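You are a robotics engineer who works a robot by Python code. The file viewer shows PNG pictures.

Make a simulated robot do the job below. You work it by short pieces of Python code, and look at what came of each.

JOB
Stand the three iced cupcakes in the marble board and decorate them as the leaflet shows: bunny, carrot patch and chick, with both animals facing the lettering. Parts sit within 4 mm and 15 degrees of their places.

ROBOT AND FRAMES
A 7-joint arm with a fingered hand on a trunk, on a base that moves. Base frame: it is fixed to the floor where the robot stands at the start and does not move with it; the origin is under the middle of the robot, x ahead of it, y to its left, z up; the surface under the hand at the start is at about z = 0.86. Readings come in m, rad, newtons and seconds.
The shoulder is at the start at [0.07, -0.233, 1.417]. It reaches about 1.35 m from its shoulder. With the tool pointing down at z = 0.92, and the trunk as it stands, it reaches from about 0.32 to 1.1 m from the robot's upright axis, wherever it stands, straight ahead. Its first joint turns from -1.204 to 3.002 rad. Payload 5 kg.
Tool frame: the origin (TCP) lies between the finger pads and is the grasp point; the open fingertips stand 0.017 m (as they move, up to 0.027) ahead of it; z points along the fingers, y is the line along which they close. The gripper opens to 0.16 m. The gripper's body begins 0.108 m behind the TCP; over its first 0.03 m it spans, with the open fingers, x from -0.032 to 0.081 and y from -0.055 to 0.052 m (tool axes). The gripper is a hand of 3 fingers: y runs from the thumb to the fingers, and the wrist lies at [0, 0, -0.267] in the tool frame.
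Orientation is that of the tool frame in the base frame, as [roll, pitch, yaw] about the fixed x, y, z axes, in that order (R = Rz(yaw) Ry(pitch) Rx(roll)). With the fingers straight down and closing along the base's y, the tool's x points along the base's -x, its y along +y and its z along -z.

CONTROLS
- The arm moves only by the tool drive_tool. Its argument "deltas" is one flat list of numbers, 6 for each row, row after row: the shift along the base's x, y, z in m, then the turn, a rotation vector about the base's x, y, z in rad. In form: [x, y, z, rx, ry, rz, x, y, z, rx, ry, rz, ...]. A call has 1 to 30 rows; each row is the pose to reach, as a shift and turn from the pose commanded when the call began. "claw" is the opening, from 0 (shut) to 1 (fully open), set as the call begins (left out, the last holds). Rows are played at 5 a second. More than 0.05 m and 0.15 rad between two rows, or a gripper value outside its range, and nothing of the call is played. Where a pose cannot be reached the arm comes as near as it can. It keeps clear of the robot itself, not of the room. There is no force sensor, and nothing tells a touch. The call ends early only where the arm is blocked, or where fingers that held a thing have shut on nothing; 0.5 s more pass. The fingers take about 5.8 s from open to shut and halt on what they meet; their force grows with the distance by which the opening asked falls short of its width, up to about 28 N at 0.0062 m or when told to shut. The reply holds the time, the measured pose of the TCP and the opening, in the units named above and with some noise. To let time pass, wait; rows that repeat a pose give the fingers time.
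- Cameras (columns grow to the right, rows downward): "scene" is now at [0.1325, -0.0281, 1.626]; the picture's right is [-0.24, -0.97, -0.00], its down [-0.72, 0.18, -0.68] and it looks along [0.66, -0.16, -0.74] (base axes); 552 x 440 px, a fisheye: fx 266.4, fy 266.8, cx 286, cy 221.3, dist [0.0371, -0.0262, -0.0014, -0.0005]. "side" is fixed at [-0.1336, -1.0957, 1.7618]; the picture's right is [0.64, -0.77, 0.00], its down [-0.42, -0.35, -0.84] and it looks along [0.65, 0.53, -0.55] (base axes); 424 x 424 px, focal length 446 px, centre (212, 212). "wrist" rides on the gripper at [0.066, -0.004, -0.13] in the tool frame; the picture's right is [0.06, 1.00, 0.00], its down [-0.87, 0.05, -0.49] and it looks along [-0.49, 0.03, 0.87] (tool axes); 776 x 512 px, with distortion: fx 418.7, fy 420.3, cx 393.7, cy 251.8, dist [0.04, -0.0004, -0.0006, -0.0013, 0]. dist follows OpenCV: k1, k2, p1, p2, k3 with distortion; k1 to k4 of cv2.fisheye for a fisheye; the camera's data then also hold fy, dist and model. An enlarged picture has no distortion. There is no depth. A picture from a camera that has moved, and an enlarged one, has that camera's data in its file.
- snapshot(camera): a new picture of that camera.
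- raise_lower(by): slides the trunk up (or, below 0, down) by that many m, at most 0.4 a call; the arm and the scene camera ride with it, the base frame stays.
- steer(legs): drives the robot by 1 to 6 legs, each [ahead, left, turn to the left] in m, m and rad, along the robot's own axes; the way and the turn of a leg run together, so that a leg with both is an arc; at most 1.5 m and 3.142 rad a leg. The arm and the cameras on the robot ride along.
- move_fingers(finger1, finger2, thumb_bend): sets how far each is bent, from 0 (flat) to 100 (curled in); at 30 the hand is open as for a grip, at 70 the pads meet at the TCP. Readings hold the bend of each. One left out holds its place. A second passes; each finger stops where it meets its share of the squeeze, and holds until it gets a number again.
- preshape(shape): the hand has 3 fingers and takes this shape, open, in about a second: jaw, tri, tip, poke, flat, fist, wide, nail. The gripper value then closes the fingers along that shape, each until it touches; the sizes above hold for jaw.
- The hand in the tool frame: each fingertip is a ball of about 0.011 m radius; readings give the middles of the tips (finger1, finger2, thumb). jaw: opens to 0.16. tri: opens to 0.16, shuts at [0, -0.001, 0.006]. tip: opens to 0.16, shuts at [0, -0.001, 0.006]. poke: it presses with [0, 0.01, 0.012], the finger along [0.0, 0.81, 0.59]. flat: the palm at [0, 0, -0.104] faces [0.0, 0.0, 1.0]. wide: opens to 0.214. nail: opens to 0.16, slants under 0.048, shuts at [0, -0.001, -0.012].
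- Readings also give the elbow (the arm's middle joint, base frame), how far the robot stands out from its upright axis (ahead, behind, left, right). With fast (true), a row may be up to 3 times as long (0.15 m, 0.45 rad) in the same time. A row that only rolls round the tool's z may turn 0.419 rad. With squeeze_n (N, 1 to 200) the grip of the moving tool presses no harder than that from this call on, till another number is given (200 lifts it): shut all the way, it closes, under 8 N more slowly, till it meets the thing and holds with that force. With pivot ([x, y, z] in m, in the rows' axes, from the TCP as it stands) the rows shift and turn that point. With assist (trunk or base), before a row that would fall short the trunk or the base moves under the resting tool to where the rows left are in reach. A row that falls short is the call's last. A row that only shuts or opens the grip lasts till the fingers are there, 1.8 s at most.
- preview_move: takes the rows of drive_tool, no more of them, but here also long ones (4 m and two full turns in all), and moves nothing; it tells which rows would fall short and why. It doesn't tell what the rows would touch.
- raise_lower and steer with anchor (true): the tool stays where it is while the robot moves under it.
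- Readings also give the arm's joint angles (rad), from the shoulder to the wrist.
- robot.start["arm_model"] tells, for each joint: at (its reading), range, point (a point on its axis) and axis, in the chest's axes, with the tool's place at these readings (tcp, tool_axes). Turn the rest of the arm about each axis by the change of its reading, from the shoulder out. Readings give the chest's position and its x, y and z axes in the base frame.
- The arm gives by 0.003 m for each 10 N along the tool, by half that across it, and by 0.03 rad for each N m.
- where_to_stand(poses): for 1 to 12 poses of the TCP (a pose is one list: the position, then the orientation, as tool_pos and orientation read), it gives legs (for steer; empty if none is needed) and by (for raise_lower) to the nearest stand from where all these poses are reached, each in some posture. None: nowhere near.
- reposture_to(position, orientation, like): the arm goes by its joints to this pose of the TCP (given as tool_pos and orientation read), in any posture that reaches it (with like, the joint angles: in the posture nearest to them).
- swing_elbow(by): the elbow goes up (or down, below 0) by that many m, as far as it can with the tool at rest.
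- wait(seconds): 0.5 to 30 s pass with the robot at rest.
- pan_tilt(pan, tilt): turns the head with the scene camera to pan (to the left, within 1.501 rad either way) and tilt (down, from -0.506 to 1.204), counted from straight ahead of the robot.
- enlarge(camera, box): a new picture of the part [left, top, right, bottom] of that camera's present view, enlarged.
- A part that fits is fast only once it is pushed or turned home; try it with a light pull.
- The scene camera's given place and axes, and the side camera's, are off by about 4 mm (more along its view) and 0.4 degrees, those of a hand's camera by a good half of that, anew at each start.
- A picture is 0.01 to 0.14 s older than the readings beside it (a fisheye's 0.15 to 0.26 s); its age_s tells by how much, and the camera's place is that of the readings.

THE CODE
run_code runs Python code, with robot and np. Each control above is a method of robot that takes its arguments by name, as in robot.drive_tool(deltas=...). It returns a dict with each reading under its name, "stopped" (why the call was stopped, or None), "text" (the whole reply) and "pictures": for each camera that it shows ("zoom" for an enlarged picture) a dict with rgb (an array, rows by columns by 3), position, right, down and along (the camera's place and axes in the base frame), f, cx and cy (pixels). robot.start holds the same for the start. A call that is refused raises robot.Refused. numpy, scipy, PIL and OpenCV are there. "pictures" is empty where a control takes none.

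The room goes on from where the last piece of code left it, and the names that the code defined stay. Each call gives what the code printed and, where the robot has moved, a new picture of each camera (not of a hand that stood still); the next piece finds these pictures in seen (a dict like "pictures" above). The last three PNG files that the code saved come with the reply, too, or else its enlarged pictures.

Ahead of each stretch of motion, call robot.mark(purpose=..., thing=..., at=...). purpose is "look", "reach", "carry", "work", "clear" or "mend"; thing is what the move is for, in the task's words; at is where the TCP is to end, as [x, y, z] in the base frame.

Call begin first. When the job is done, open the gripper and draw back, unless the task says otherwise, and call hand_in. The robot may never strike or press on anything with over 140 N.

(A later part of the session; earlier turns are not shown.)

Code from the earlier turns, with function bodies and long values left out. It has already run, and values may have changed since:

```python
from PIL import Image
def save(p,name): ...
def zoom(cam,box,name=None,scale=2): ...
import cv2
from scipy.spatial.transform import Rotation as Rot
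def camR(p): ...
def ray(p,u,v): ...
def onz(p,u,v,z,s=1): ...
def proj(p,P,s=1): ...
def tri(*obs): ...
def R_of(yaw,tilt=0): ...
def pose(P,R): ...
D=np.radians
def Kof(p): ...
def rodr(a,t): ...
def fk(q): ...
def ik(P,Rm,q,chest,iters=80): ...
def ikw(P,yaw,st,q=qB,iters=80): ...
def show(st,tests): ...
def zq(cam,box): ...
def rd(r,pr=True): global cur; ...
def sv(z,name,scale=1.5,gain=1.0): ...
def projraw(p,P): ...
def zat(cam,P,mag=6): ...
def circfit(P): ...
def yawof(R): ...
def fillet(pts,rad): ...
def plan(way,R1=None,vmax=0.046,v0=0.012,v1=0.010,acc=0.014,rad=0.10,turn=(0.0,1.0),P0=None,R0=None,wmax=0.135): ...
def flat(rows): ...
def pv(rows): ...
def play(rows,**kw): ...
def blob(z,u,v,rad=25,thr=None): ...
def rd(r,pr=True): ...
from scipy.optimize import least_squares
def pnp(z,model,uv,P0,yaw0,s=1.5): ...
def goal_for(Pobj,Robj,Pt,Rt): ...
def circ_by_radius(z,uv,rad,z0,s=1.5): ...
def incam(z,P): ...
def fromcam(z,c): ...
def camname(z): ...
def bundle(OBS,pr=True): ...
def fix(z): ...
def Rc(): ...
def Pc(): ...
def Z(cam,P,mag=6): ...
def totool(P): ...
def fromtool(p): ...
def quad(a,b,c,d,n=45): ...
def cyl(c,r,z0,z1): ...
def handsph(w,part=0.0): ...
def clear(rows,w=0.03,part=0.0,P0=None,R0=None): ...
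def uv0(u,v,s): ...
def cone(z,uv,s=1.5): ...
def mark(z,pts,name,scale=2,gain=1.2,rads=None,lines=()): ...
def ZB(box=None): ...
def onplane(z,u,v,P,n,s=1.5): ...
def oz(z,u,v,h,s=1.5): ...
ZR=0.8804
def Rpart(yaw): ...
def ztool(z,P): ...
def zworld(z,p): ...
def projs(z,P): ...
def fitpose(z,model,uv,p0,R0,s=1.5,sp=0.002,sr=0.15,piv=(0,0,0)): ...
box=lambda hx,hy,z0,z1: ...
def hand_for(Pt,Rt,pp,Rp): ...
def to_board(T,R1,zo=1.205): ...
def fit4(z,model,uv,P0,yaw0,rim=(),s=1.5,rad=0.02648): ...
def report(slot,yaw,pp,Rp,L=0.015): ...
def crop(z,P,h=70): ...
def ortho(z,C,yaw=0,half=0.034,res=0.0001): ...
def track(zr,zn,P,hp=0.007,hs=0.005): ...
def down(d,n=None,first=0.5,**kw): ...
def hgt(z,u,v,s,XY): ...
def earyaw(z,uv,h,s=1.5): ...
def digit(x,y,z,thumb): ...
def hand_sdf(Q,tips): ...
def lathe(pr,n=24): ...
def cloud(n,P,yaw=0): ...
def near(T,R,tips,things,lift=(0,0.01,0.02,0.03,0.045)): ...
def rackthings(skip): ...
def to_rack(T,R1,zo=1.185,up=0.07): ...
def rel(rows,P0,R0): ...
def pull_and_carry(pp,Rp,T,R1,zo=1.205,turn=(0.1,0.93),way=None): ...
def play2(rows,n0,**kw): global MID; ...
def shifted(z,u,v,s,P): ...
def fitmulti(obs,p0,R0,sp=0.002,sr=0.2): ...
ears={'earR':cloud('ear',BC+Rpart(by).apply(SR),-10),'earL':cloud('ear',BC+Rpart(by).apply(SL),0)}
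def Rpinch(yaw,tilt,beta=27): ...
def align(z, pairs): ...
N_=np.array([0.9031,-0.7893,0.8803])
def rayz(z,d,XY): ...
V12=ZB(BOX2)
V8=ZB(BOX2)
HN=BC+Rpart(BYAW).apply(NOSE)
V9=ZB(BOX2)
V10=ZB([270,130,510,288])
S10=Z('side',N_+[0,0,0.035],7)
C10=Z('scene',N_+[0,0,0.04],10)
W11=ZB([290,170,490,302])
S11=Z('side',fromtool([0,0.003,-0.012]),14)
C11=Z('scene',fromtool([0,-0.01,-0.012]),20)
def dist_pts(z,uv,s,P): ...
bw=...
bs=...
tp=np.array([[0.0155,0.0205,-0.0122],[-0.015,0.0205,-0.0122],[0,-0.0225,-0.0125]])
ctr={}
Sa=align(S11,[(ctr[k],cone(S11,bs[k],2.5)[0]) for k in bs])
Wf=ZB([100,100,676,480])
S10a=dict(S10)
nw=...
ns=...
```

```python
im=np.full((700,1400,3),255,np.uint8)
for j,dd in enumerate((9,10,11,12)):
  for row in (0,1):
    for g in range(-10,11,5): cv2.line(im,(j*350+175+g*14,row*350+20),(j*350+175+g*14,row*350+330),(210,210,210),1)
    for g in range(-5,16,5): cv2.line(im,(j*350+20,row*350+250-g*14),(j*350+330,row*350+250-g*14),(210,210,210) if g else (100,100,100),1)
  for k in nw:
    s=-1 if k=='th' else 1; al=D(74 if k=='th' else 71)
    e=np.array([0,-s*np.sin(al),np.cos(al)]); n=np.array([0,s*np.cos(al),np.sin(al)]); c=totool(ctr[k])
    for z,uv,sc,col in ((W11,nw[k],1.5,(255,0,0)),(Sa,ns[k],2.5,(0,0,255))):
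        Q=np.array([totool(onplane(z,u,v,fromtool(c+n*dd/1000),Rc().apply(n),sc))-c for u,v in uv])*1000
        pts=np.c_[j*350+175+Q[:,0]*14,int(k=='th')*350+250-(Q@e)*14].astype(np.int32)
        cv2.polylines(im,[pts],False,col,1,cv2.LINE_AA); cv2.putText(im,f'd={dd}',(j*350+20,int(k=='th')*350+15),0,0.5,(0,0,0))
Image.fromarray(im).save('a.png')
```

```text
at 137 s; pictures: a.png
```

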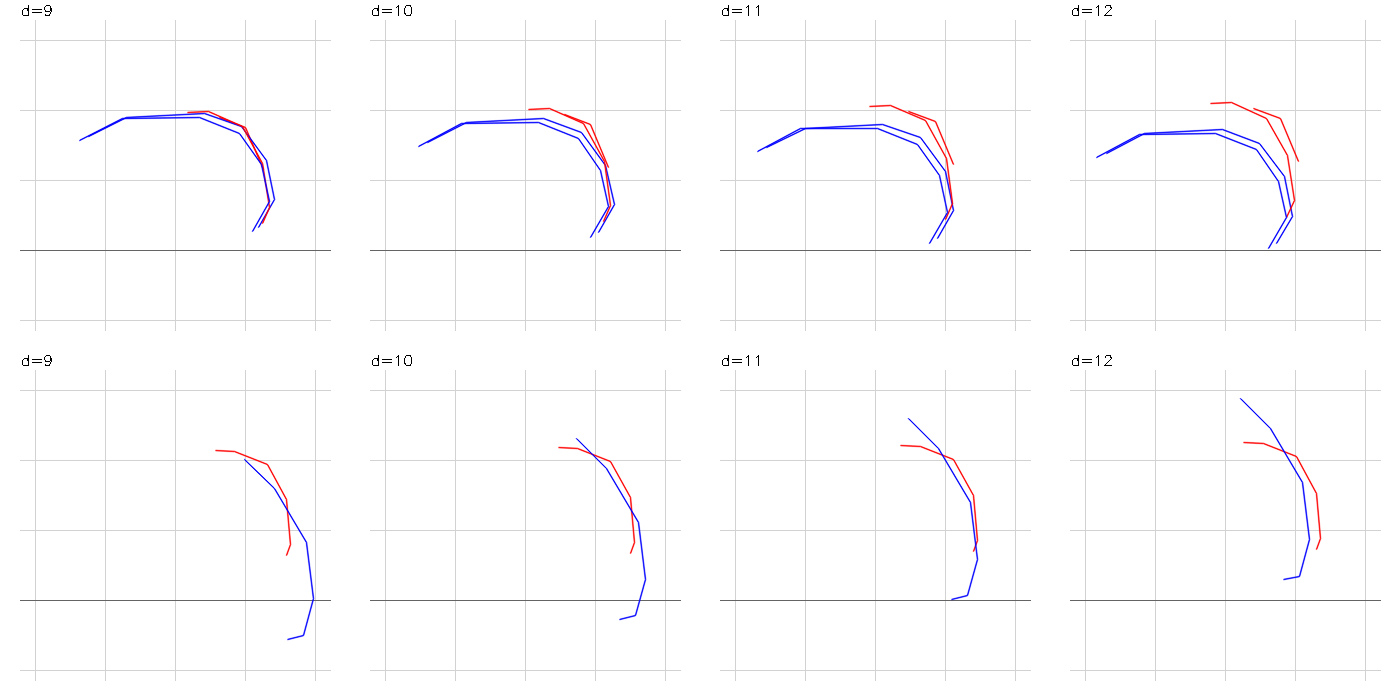

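```python
def rackz(z,L,Rr,s=1.5,W=0.050):
    a=[oz(z,u,v,ZR,s) for u,v in L]; b=[oz(z,u,v,ZR,s) for u,v in Rr]
    d=(a[1]-a[0])/np.linalg.norm(a[1]-a[0])+(b[1]-b[0])/np.linalg.norm(b[1]-b[0]); d/=np.linalg.norm(d); n=np.array([-d[1],d[0],0])
    w=abs(np.dot(np.mean(a,0)-np.mean(b,0),n)); h=z['position'][2]-ZR
    zr=z['position'][2]-h*W/w; print('width',round(w*1000,2),'rack z',round(zr,4),'TCP above rack',round((z['P'][2]-zr)*1000,2)); return zr
def edge(z,u,v,s=1.5,h=10):
    g=cv2.GaussianBlur(np.asarray(z['rgb']).astype(np.float32),(0,0),0.8); u0,v0=uv0(u,v,s); vi=int(round(v0)); ui=int(round(u0))
    row=g[vi,ui-h:ui+h+1]; d=np.linalg.norm(row[2:]-row[:-2],axis=1); i=d.argmax(); i=min(max(i,1),len(d)-2)
    off=0.5*(d[i-1]-d[i+1])/(d[i-1]-2*d[i]+d[i+1]); return ((ui-h+1+i+off+.5)*s-.5,(vi+.5)*s-.5)
def rz(z,L,Rr): return rackz(z,[edge(z,*p) for p in L],[edge(z,*p) for p in Rr])
rz(V8,[(157,20),(312,750)],[(993,20),(1013,390)])
rz(V12,[(136,20),(300,750)],[(976,20),(996,370)])
rz(V9,[(176,20),(326,750)],[(981,20),(1000,390)])
zr=rz(W11,[(159,20),(312,750)],[(902,20),(931,540)])
rz(V10,[(188,20),(343,755)],[(837,20),(872,640)])
Nn=oz(W11,568,405,zr+0.0138); print(Nn,totool(Nn)*1000, Rc().apply([0,0,1]))
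```

```text
width 49.44 rack z 0.8787 TCP above rack 22.02
width 49.61 rack z 0.8792 TCP above rack 20.57
width 49.89 rack z 0.88 TCP above rack 28.02
width 49.94 rack z 0.8802 TCP above rack 27.95
width 49.94 rack z 0.8802 TCP above rack 27.95
[ 0.9013 -0.7899  0.894 ] [-7.3936 -0.8707 14.1713] [ 0.0004 -0.0047 -1.    ]
at 137 s; pictures: none, as the robot has not moved
```

```python
d=Rc().apply([0.0001,0.0003,0]); d[2]=-0.0263
robot.mark(purpose='reach',thing='bunny nose',at=[float(x) for x in Pc()+d])
play([np.r_[d*f,0,0,0] for f in (0.15,0.42,0.68,0.86,0.96,1.0)])
BOX3=[295,215,475,334]
W12=ZB(BOX3); sv(W12,'a.png',1.5,1.6); print(Pc())
S12=Z('side',N_+[0,0,0.012],12); sv(S12,'b.png',2.5,1.5)
```

```text
stopped None t 138.7 pos [ 0.8947 -0.7853  0.8808] ori [-3.138  0.001  2.725] w 0.0205
   q [ 1.51   0.922 -2.1    1.408 -0.995  0.042  0.719] elbow [ 0.5339 -0.8296  1.476 ] base [0.25, -0.0921, -0.206] chest [0.2538, -0.1017, 1.5179]
   tips [[0.0145, 0.0206, -0.0123], [-0.015, 0.0209, -0.0119], [0.0005, -0.0221, -0.0128]] bend [71.0, 71.0, 56.0]
[ 0.8943 -0.7844  0.8815]
at 139 s; pictures: scene, wrist, side, a.png, b.png
```

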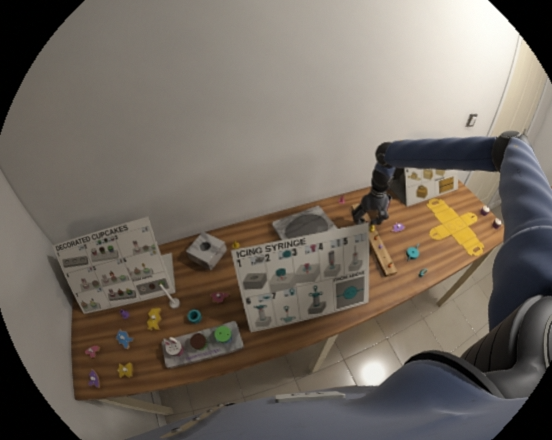

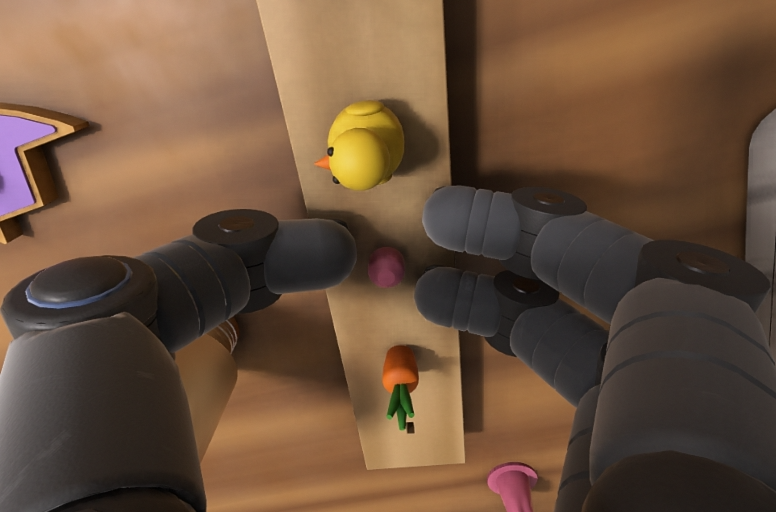

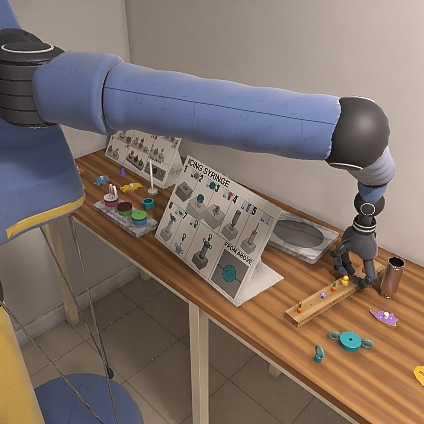

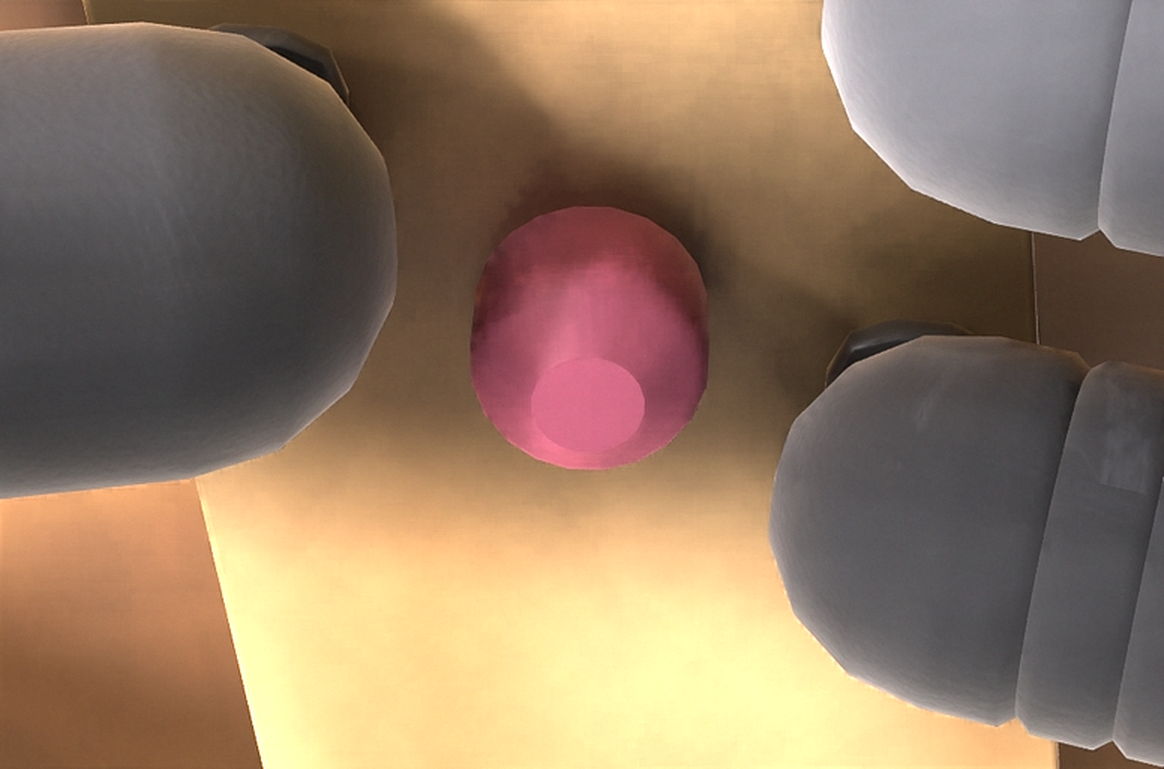

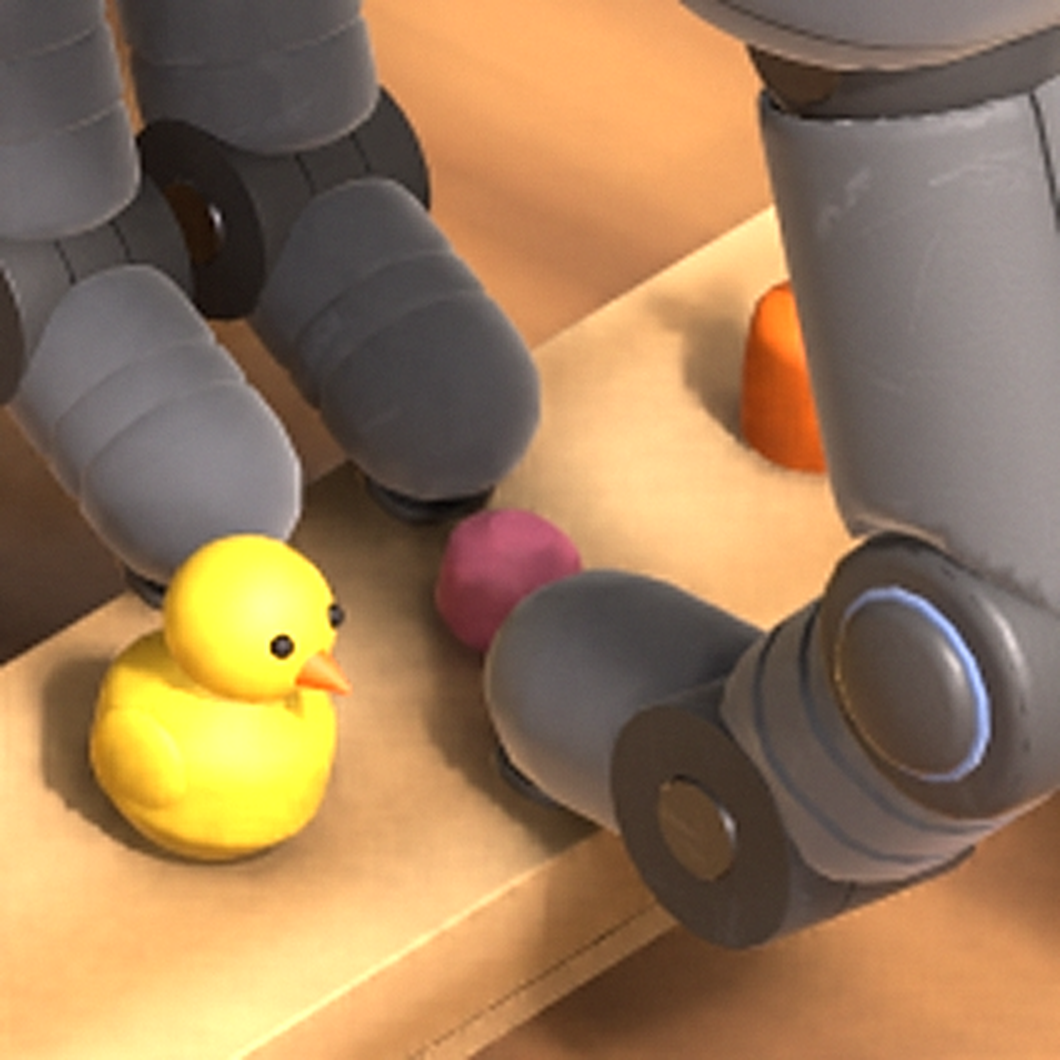

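```python
zr=rz(W12,[(86,12),(260,755)],[(1033,250),(1057,755)])
zr=rz(W12,[(202,500),(260,755)],[(1033,250),(1057,755)])
Nn=oz(W12,588,404,zr+0.0138); print(Nn,totool(Nn)*1000, Rc().apply([0,0,1]))
def ballc(z,uv,zt):
    a,ang=cone(z,uv); o=ztool(z,z['position']); a=z['R'].inv().apply(a); t=(zt-o[2])/a[2]; return (o+a*t)*1000,np.sin(ang)*t*1000
print(ballc(W12,[(243,33),(328,82),(385,160),(398,240),(394,305),(352,390),(283,449),(197,478)],-0.0126))
print(ballc(W12,[(925,335),(860,360),(795,420),(773,480),(769,535),(793,613),(846,673)],-0.0115))
```

```text
width 49.85 rack z 0.88 TCP above rack 1.46
width 49.87 rack z 0.88 TCP above rack 1.43
[ 0.901  -0.7886  0.8938] [ -7.8792  -1.0829 -12.3437] [ 0.0013 -0.0035 -1.    ]
(array([  0.2062, -22.5923, -12.6   ]), np.float64(11.550687804620523))
(array([-14.6182,  19.1333, -11.5   ]), np.float64(10.097665351743002))
at 139 s; pictures: none, as the robot has not moved
```

```python
r=play(np.zeros((1,6)),claw=0.03,squeeze_n=5)
W13=ZB(BOX3); sv(W13,'a.png',1.5,1.8); print(Pc())
S13=Z('side',N_+[0,0,0.012],12); sv(S13,'b.png',2.5,1.5)
```

```text
stopped None t 139.8 pos [ 0.8948 -0.7851  0.8804] ori [-3.138  0.001  2.725] w 0.0078
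   q [ 1.51   0.922 -2.1    1.408 -0.993  0.04   0.719] elbow [ 0.5339 -0.8296  1.476 ] base [0.25, -0.0921, -0.206] chest [0.254, -0.1016, 1.5179]
   tips [[0.0147, 0.0122, -0.0123], [-0.0152, 0.0131, -0.0115], [-0.0008, -0.0145, -0.0142]] bend [74.0, 73.0, 59.0]
[ 0.8943 -0.7842  0.8811]
at 140 s; pictures: scene, wrist, side, a.png, b.png
```

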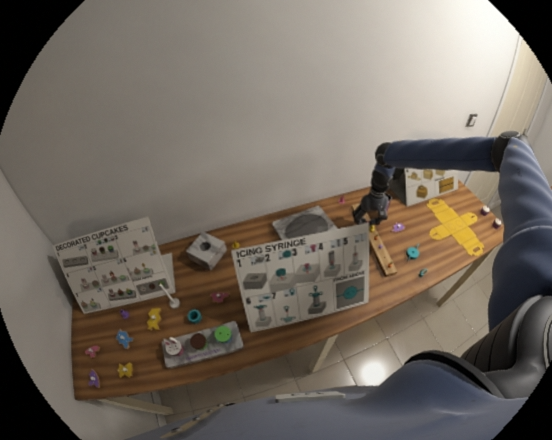

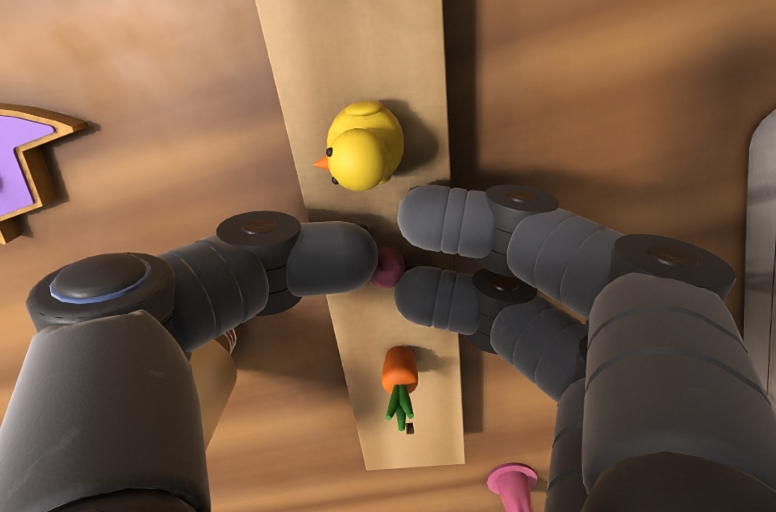

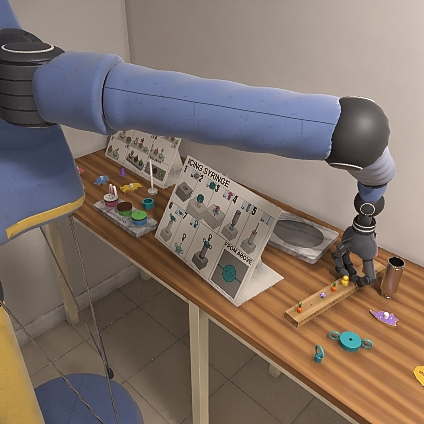

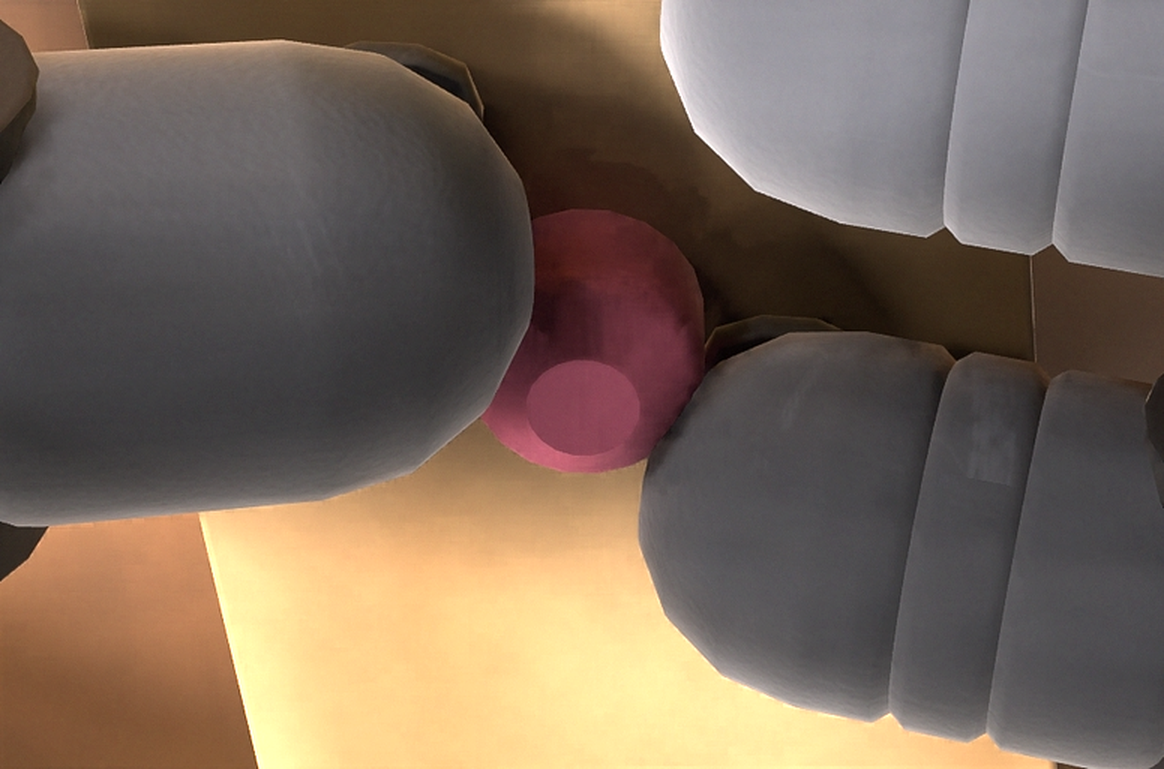

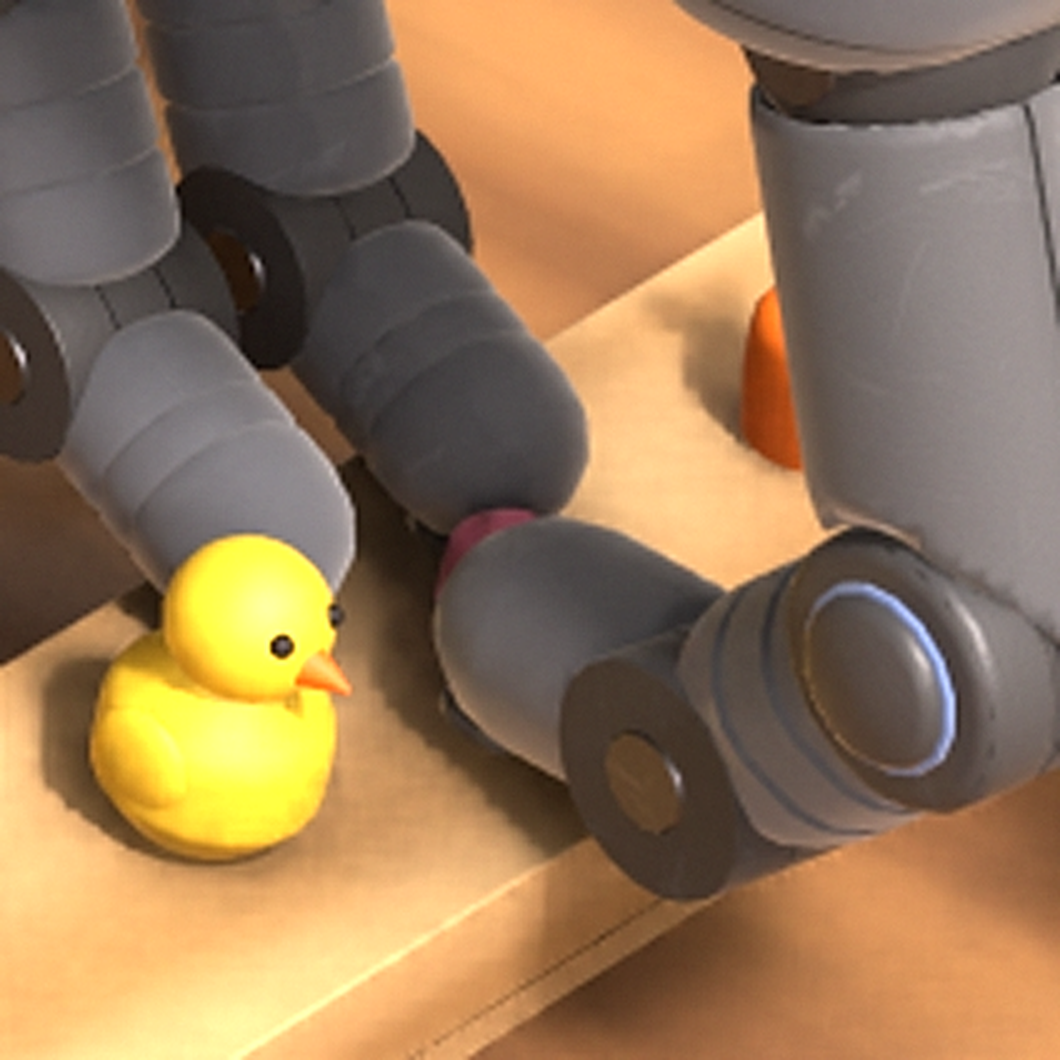

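```python
print(ballc(W13,[(380,57),(465,104),(521,183),(534,255),(531,325),(487,410),(412,473),(330,500)],-0.0142))
print(ballc(W13,[(792,331),(725,360),(660,425),(643,480),(639,532),(664,612),(716,672)],-0.0115))
robot.mark(purpose='carry',thing='bunny nose',at=[float(x) for x in HN+[-0.007,0,0.001]])
play([[0,0,0.003,0,0,0],[0,0,0.008,0,0,0]])
W14=ZB(BOX3); sv(W14,'a.png',1.5,1.8); print(Pc())
S14=Z('side',N_+[0,0,0.012],12); sv(S14,'b.png',2.5,1.5)
```

```text
(array([  0.3216, -15.4671, -14.2   ]), np.float64(11.36039241115637))
(array([-14.8668,  12.217 , -11.5   ]), np.float64(10.192803621186204))
stopped None t 140.6 pos [ 0.8957 -0.7857  0.8882] ori [-3.138  0.003  2.725] w 0.0072
   q [ 1.52   0.929 -2.096  1.415 -1.005  0.04   0.721] elbow [ 0.5338 -0.831   1.4822] base [0.25, -0.0921, -0.206] chest [0.2537, -0.1016, 1.5179]
   tips [[0.0147, 0.0122, -0.0123], [-0.0152, 0.0131, -0.0115], [-0.0008, -0.0145, -0.0142]] bend [74.0, 73.0, 59.0]
[ 0.8944 -0.7851  0.8889]
at 141 s; pictures: scene, wrist, side, a.png, b.png
```

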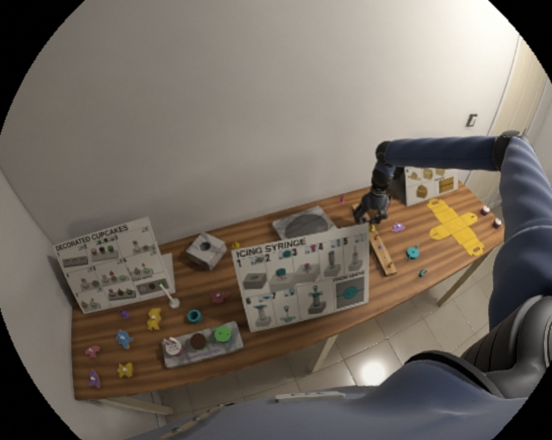

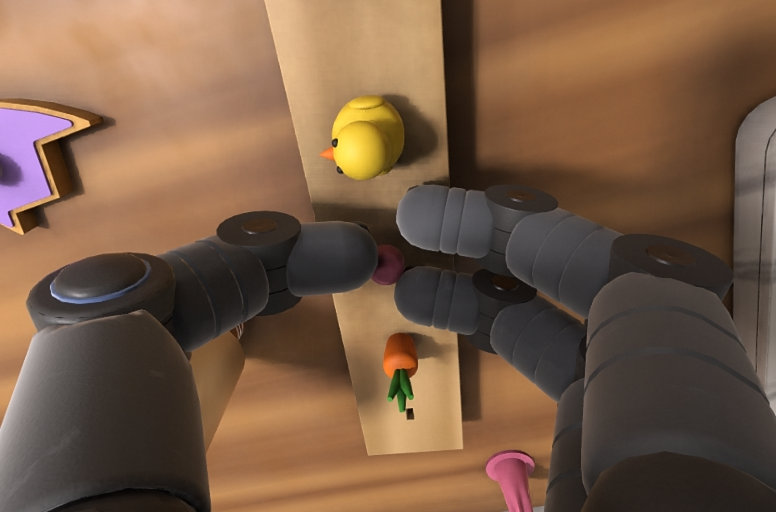

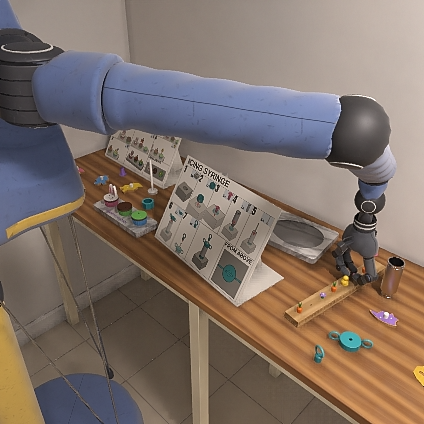

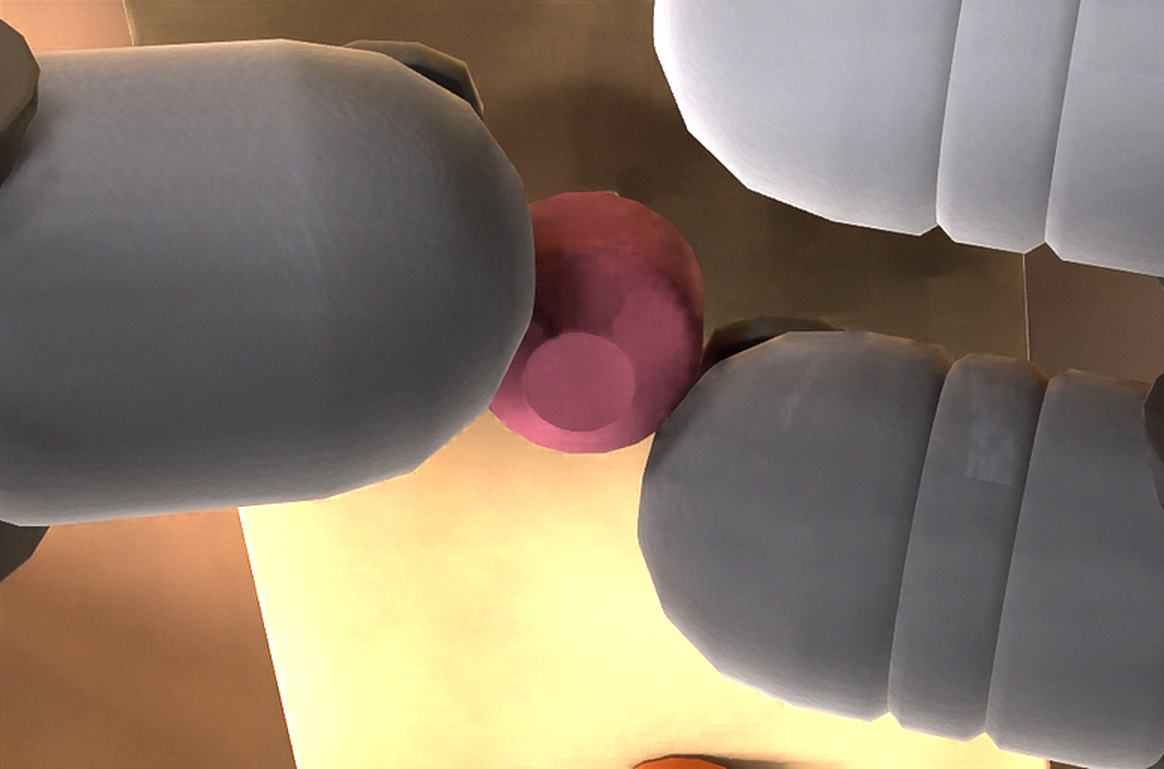

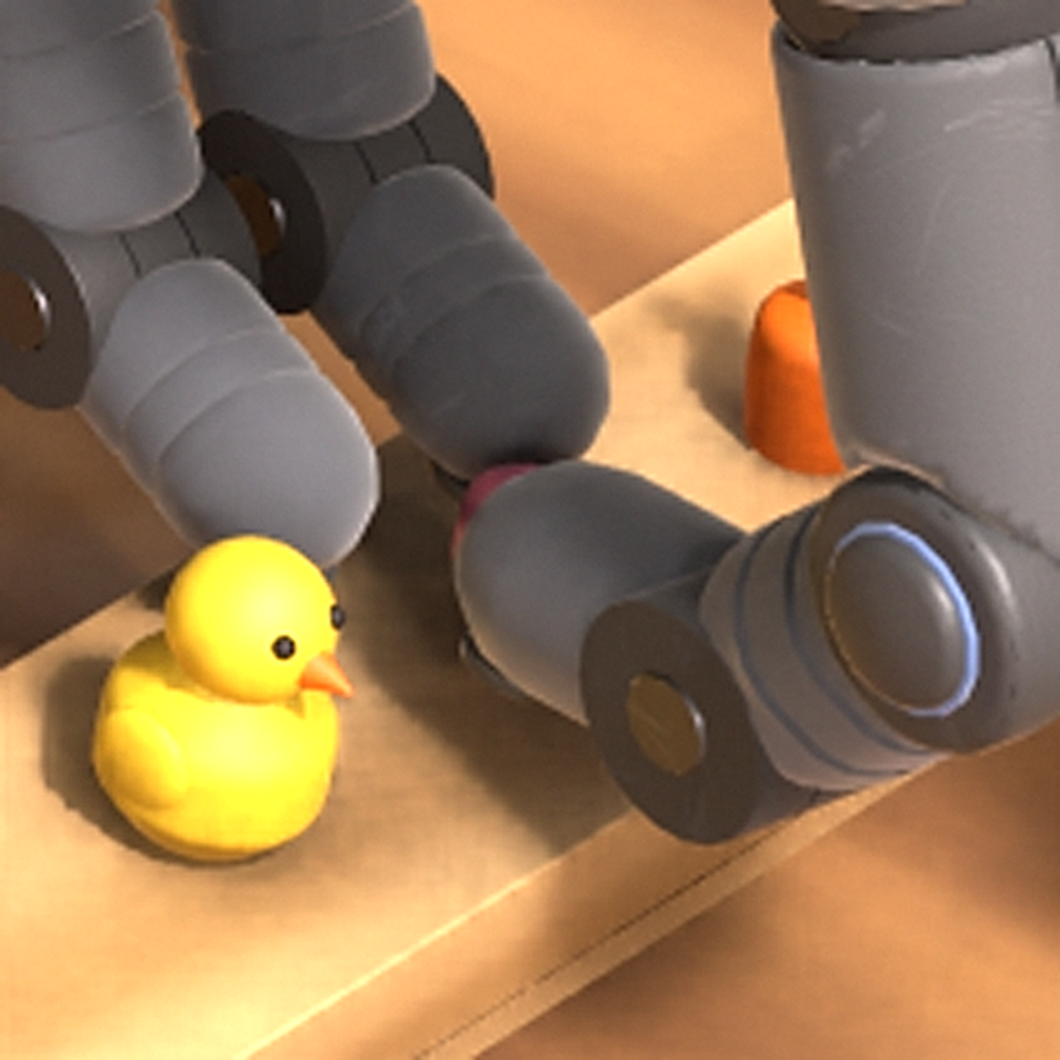

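```python
def topflat(z,u,v,s=1.5,tol=7):
    a=cv2.GaussianBlur(np.asarray(z['rgb']).astype(np.float32),(0,0),1.0); u0,v0=[int(round(x)) for x in uv0(u,v,s)]
    c=a[v0-4:v0+5,u0-4:u0+5].mean((0,1)); m=(np.linalg.norm(a-c,axis=2)<tol).astype(np.uint8); m=cv2.morphologyEx(m,cv2.MORPH_OPEN,cv2.getStructuringElement(cv2.MORPH_ELLIPSE,(41,41)))
    n,lab,st,cen=cv2.connectedComponentsWithStats(m); k=lab[v0,u0]; return (cen[k]+.5)*s-.5,st[k]
def pinkbox(z):
    a=cv2.GaussianBlur(np.asarray(z['rgb']).astype(np.float32),(0,0),1.0); m=((a[...,0]>1.6*a[...,1])&(a[...,2]>0.85*a[...,1])&(a[...,0]>25)).astype(np.uint8)
    n,lab,st,cen=cv2.connectedComponentsWithStats(m); k=1+st[1:,4].argmax(); return np.round(cen[k]*1.5,1),st[k]
W15=ZB(BOX3); print(pinkbox(W13),pinkbox(W14),pinkbox(W15))
r=rd(robot.wait(seconds=2)); W16=ZB(BOX3); print(pinkbox(W16),r['fingertips']); sv(W16,'a.png',1.5,1.8)
```

```text
(array([601., 347.]), array([  321,   139,   149,   176, 17940], dtype=int32)) (array([602.6, 329.6]), array([  327,   129,   144,   173, 17451], dtype=int32)) (array([602.8, 330.6]), array([  327,   129,   143,   173, 16815], dtype=int32))
stopped None t 142.6 pos [ 0.8955 -0.7852  0.8882] ori [-3.138  0.003  2.725] w 0.0057
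   q [ 1.52   0.929 -2.096  1.417 -1.005  0.04   0.721] elbow [ 0.5338 -0.831   1.4822] base [0.25, -0.0921, -0.206] chest [0.2539, -0.1017, 1.5179]
(array([604.8, 328.4]), array([  329,   127,   145,   174, 16580], dtype=int32)) [[0.0151, 0.0112, -0.0123], [-0.0152, 0.0131, -0.0115], [-0.0008, -0.0145, -0.0142]]
at 143 s; pictures: scene, wrist, side, a.png
```

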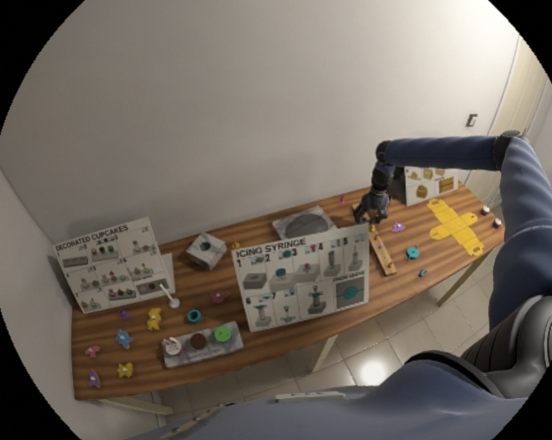

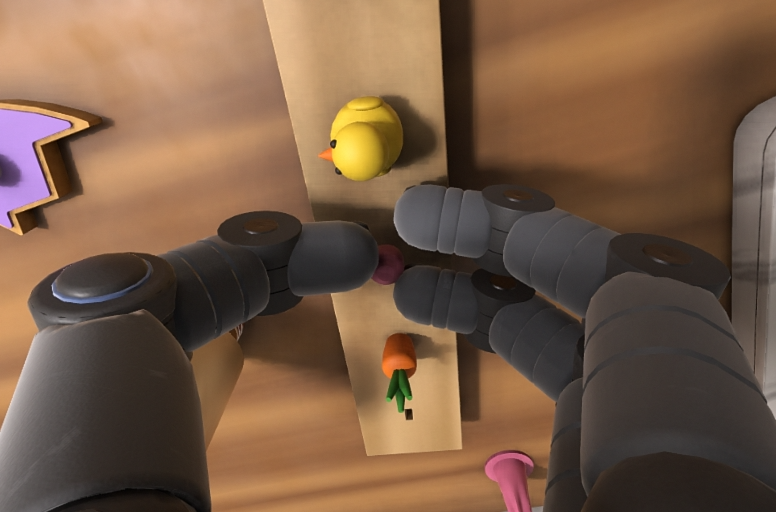

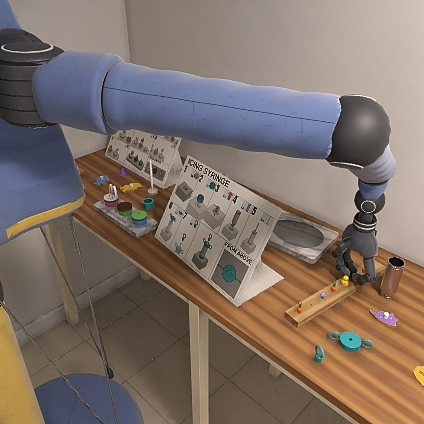

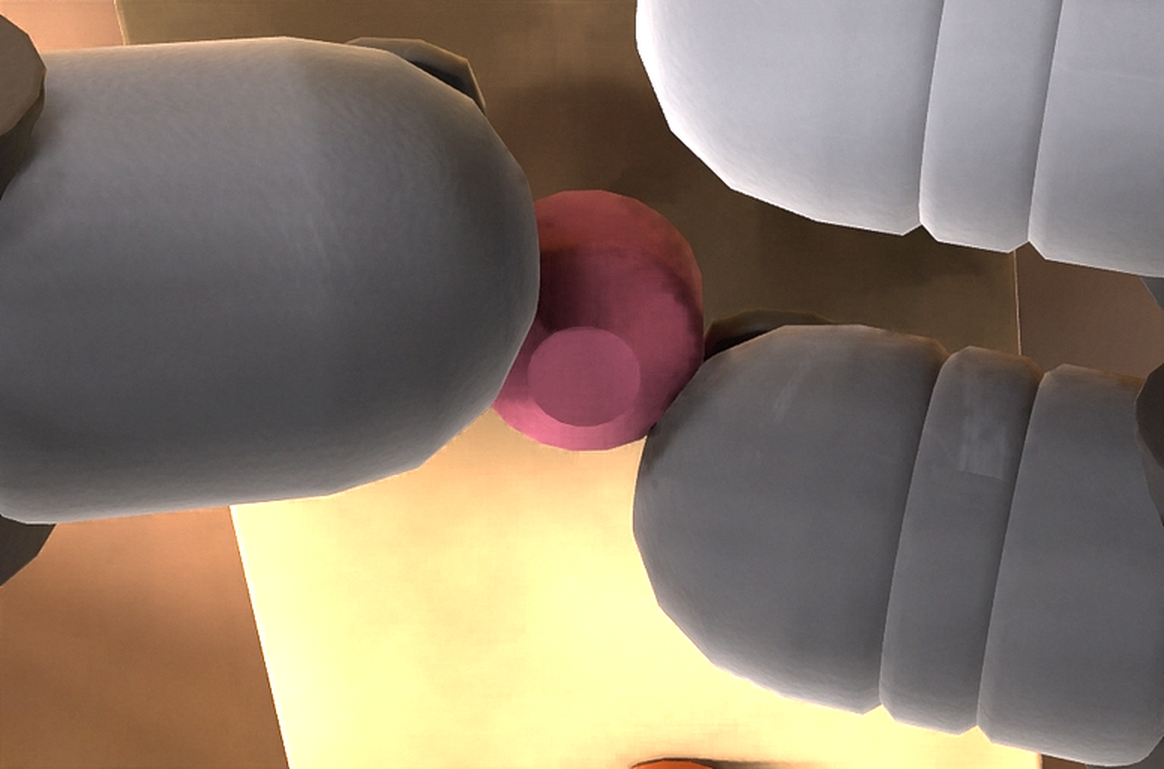

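```python
r=rd(robot.wait(seconds=2.5)); W17=ZB(BOX3); print(pinkbox(W17),r['fingertips']); sv(W17,'a.png',1.5,1.8)
S17=Z('side',N_+[0,0,0.012],12); sv(S17,'b.png',2.5,1.5)
```

```text
stopped None t 145.1 pos [ 0.8955 -0.7852  0.8882] ori [-3.138  0.003  2.725] w 0.0057
   q [ 1.52   0.929 -2.096  1.417 -1.005  0.04   0.721] elbow [ 0.5338 -0.831   1.4822] base [0.25, -0.0921, -0.206] chest [0.2539, -0.1017, 1.5179]
(array([604.6, 328.4]), array([  329,   127,   143,   174, 16645], dtype=int32)) [[0.0151, 0.0112, -0.0123], [-0.0152, 0.0131, -0.0115], [-0.0008, -0.0145, -0.0142]]
at 145 s; pictures: scene, wrist, side, a.png, b.png
```

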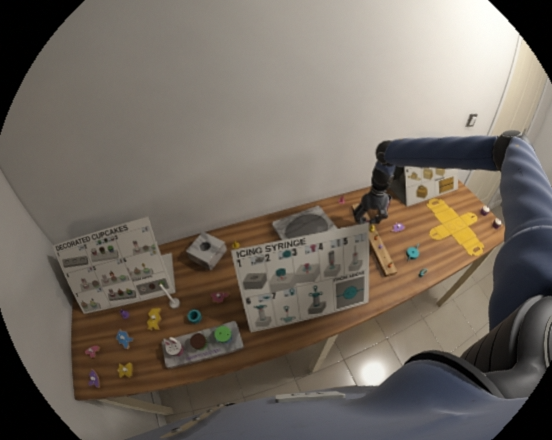

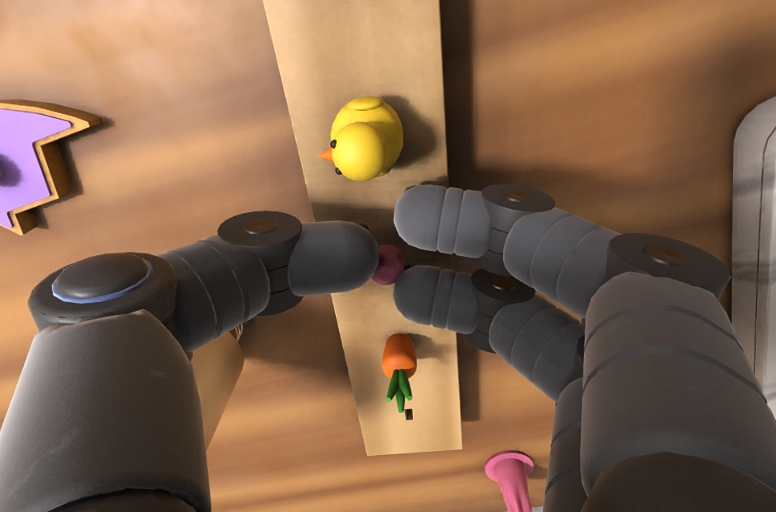

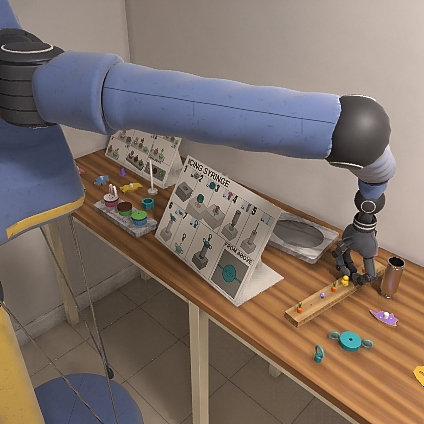

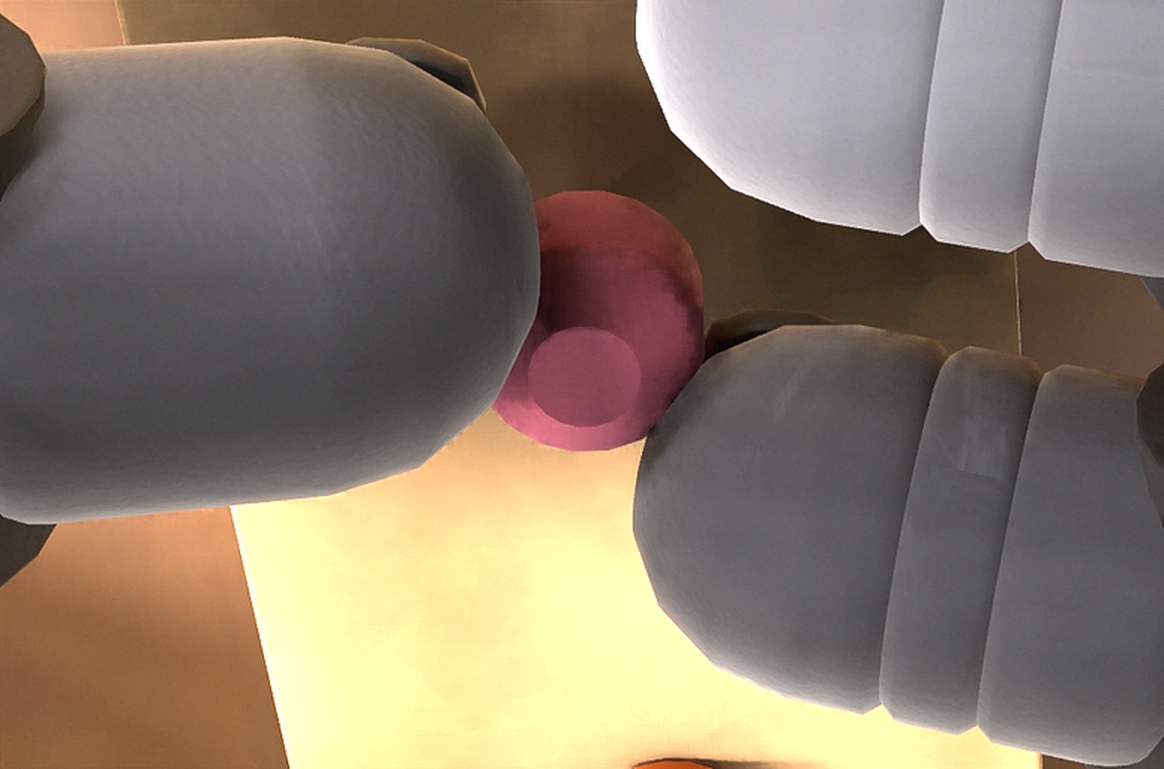

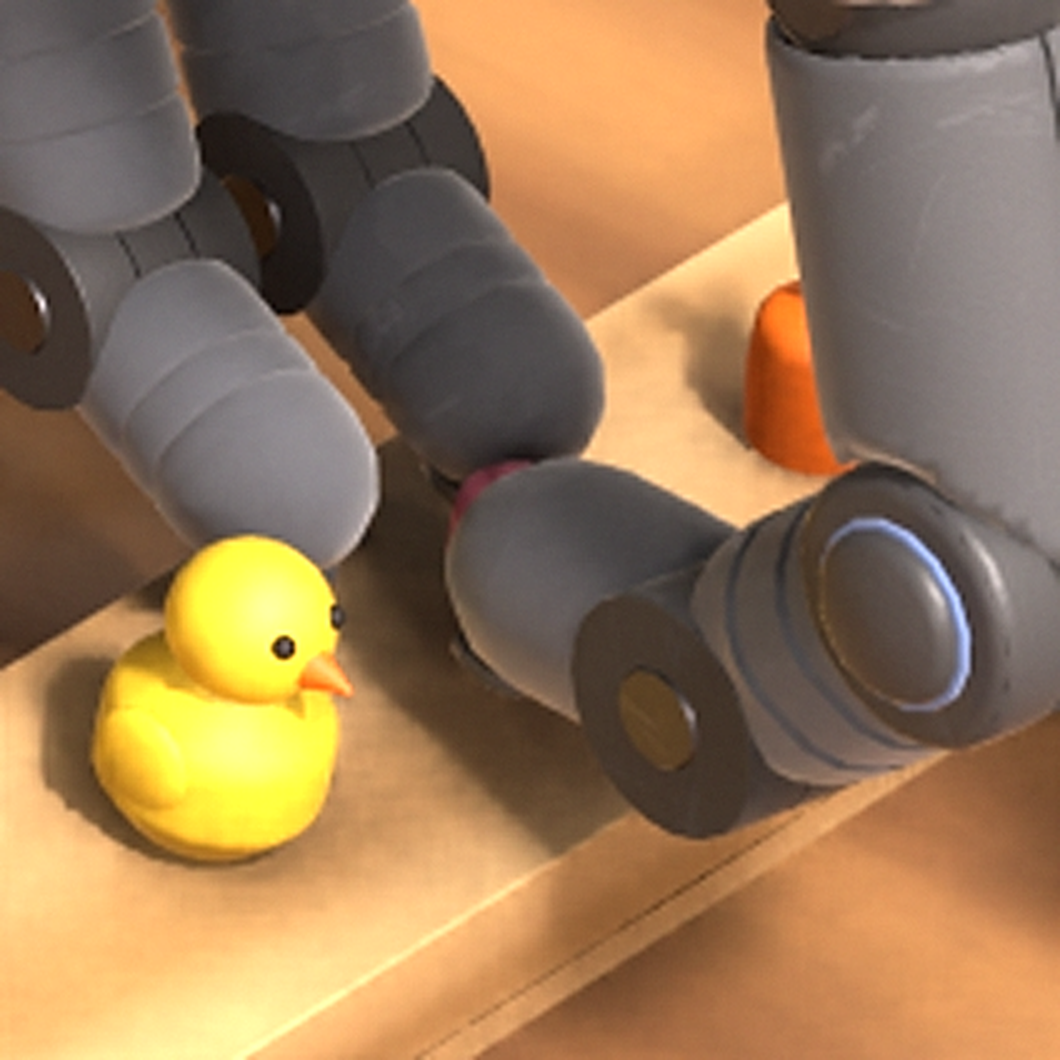

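```python
digit_tip=digit
def digit(x,y,z,thumb):
    if z>-0.005: return digit_tip(x,y,z,thumb)
    a=abs(y); s=-1 if thumb else 1
    if thumb: J=[(a,z),(a+0.025,-0.0198),(0.069+(a-0.023)*0.6,-0.0567),(0.035,-0.105)]; rr=[0.0114,0.0118,0.013]; jr=[(0.013,0.0122),(0.016,0.0135)]
    else: J=[(a,z),(a+0.0244,-0.020),(0.0633+(a-0.0185)*0.6,-0.056),(0.035,-0.105)]; rr=[0.0102,0.011,0.0125]; jr=[(0.0122,0.0108),(0.0135,0.012)]
    return x,[np.array([x,s*p,q]) for p,q in J],rr,jr
tipsNL=[(0.0152,0.0095,-0.012),(-0.0146,0.0119,-0.0115),(0.0003,-0.0151,-0.0142)]
tipsNO=[(0.0152,0.017,-0.012),(-0.0146,0.017,-0.0115),(0.0003,-0.021,-0.0126)]
# silhouette model of a round part
NPROF=np.array([(0.0,0),(5.0,0),(6.6,3.8),(6.6,8.9),(5.0,12.5),(3.0,13.8),(0,13.8)])/1000
def revolve(prof,n=48):
    a=np.linspace(0,2*np.pi,n,endpoint=False); return np.vstack([np.c_[r*np.cos(a),r*np.sin(a),np.full(n,h)] for r,h in prof])
def silres(z,Pw,uv,s):
    hull=cv2.convexHull(np.asarray(projs(z,Pw),np.float32))
    return [cv2.pointPolygonTest(hull,tuple(float(x) for x in uv0(u,v,s)),True) for u,v in uv]
def fitnose(z,sil,top,p0,s=1.5,sz=0.0006,extra=None):
    M=revolve(NPROF)
    def f(x):
        R=Rot.from_rotvec([x[3],x[4],0])*Rot.from_euler('x',np.pi); p=p0+x[:3]
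        e=silres(z,zworld(z,R.apply(M)+p),sil,s)
        e+=list(3*(proj(z,zworld(z,R.apply([0,0,0.0138])+p))-np.array(uv0(*top,s))))
        if extra: e+=list(extra(p,R))
        return np.r_[e,x[2]/sz]
    o=least_squares(f,np.zeros(5)+1e-6,x_scale=[1e-3]*3+[1e-2]*2,diff_step=None,jac=lambda x:np.array([(f(x+d)-f(x-d))/(2*d.sum()) for d in np.diag([2e-5]*3+[3e-3]*2)]).T)
    R=Rot.from_rotvec([o.x[3],o.x[4],0])*Rot.from_euler('x',np.pi); p=p0+o.x[:3]
    print('base',p*1000,'up',R.apply([0,0,1]),'tilt',np.degrees(np.hypot(*o.x[3:])).round(1),'tip',(p+R.apply([0,0,-0.0143]))*1000,'res',np.round(o.fun,1)); return p,R
sil12=[(595,206),(640,217),(690,256),(706,290),(709,350),(704,390),(680,435),(640,460),(590,470),(540,461),(500,432),(474,385),(470,340),(478,280),(500,240),(545,213)]
p12,R12=fitnose(W12,sil12,(588,404),np.array([-0.0079,-0.001,0.00145]))
sil17=[(585,190),(625,196),(665,217),(692,248),(703,285),(704,340),(640,441),(590,451),(540,443),(505,420),(545,196)]
pN,RN=fitnose(W17,sil17,(584,376.5),np.array([-0.0072,-0.001,0.0022]))
for yaw in range(0,50,5):
    R=R_of(D(yaw)); T=HN-R.apply([-0.0072,-0.0011,0.0020]); print(yaw,near(T,R,tipsNL,ears),near(T,R,tipsNO,ears))
```

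```text
base [-8.7746 -1.0635  1.6105] up [ 0.0573 -0.0013 -0.9984] tilt 3.3 tip [-9.5938 -1.0451 15.887 ] res [ 1.2 -0.1 -0.  -0.   1.6  1.  -3.  -0.   1.9  0.1 -1.2  1.5  1.2  0.4 -2.  -1.3 -0.1 -0.3  0.3]
base [-8.3345 -1.3346  1.779 ] up [ 0.1342 -0.0035 -0.991 ] tilt 7.7 tip [-10.253   -1.2847  15.9496] res [-0.2 -0.2 -0.5 -0.8  0.4  2.3 -2.3  0.4 -0.9  0.6 -0.5 -0.3  0.1 -0.7]
0 {'earR': 7.8, 'earL': -0.6} {'earR': 10.1, 'earL': -0.6}
5 {'earR': 8.2, 'earL': 0.5} {'earR': 8.3, 'earL': 1.0}
10 {'earR': 6.3, 'earL': 1.8} {'earR': 6.5, 'earL': 2.7}
15 {'earR': 4.3, 'earL': 3.0} {'earR': 4.5, 'earL': 4.4}
20 {'earR': 2.2, 'earL': 4.3} {'earR': 2.4, 'earL': 6.1}
25 {'earR': 0.1, 'earL': 5.6} {'earR': 0.3, 'earL': 7.8}
30 {'earR': -2.0, 'earL': 6.9} {'earR': -1.8, 'earL': 9.5}
35 {'earR': -4.2, 'earL': 8.2} {'earR': -3.9, 'earL': 11.1}
40 {'earR': -6.3, 'earL': 9.2} {'earR': -6.0, 'earL': 10.8}
45 {'earR': -8.4, 'earL': 8.0} {'earR': -8.1, 'earL': 9.5}
at 145 s; pictures: none, as the robot has not moved
```

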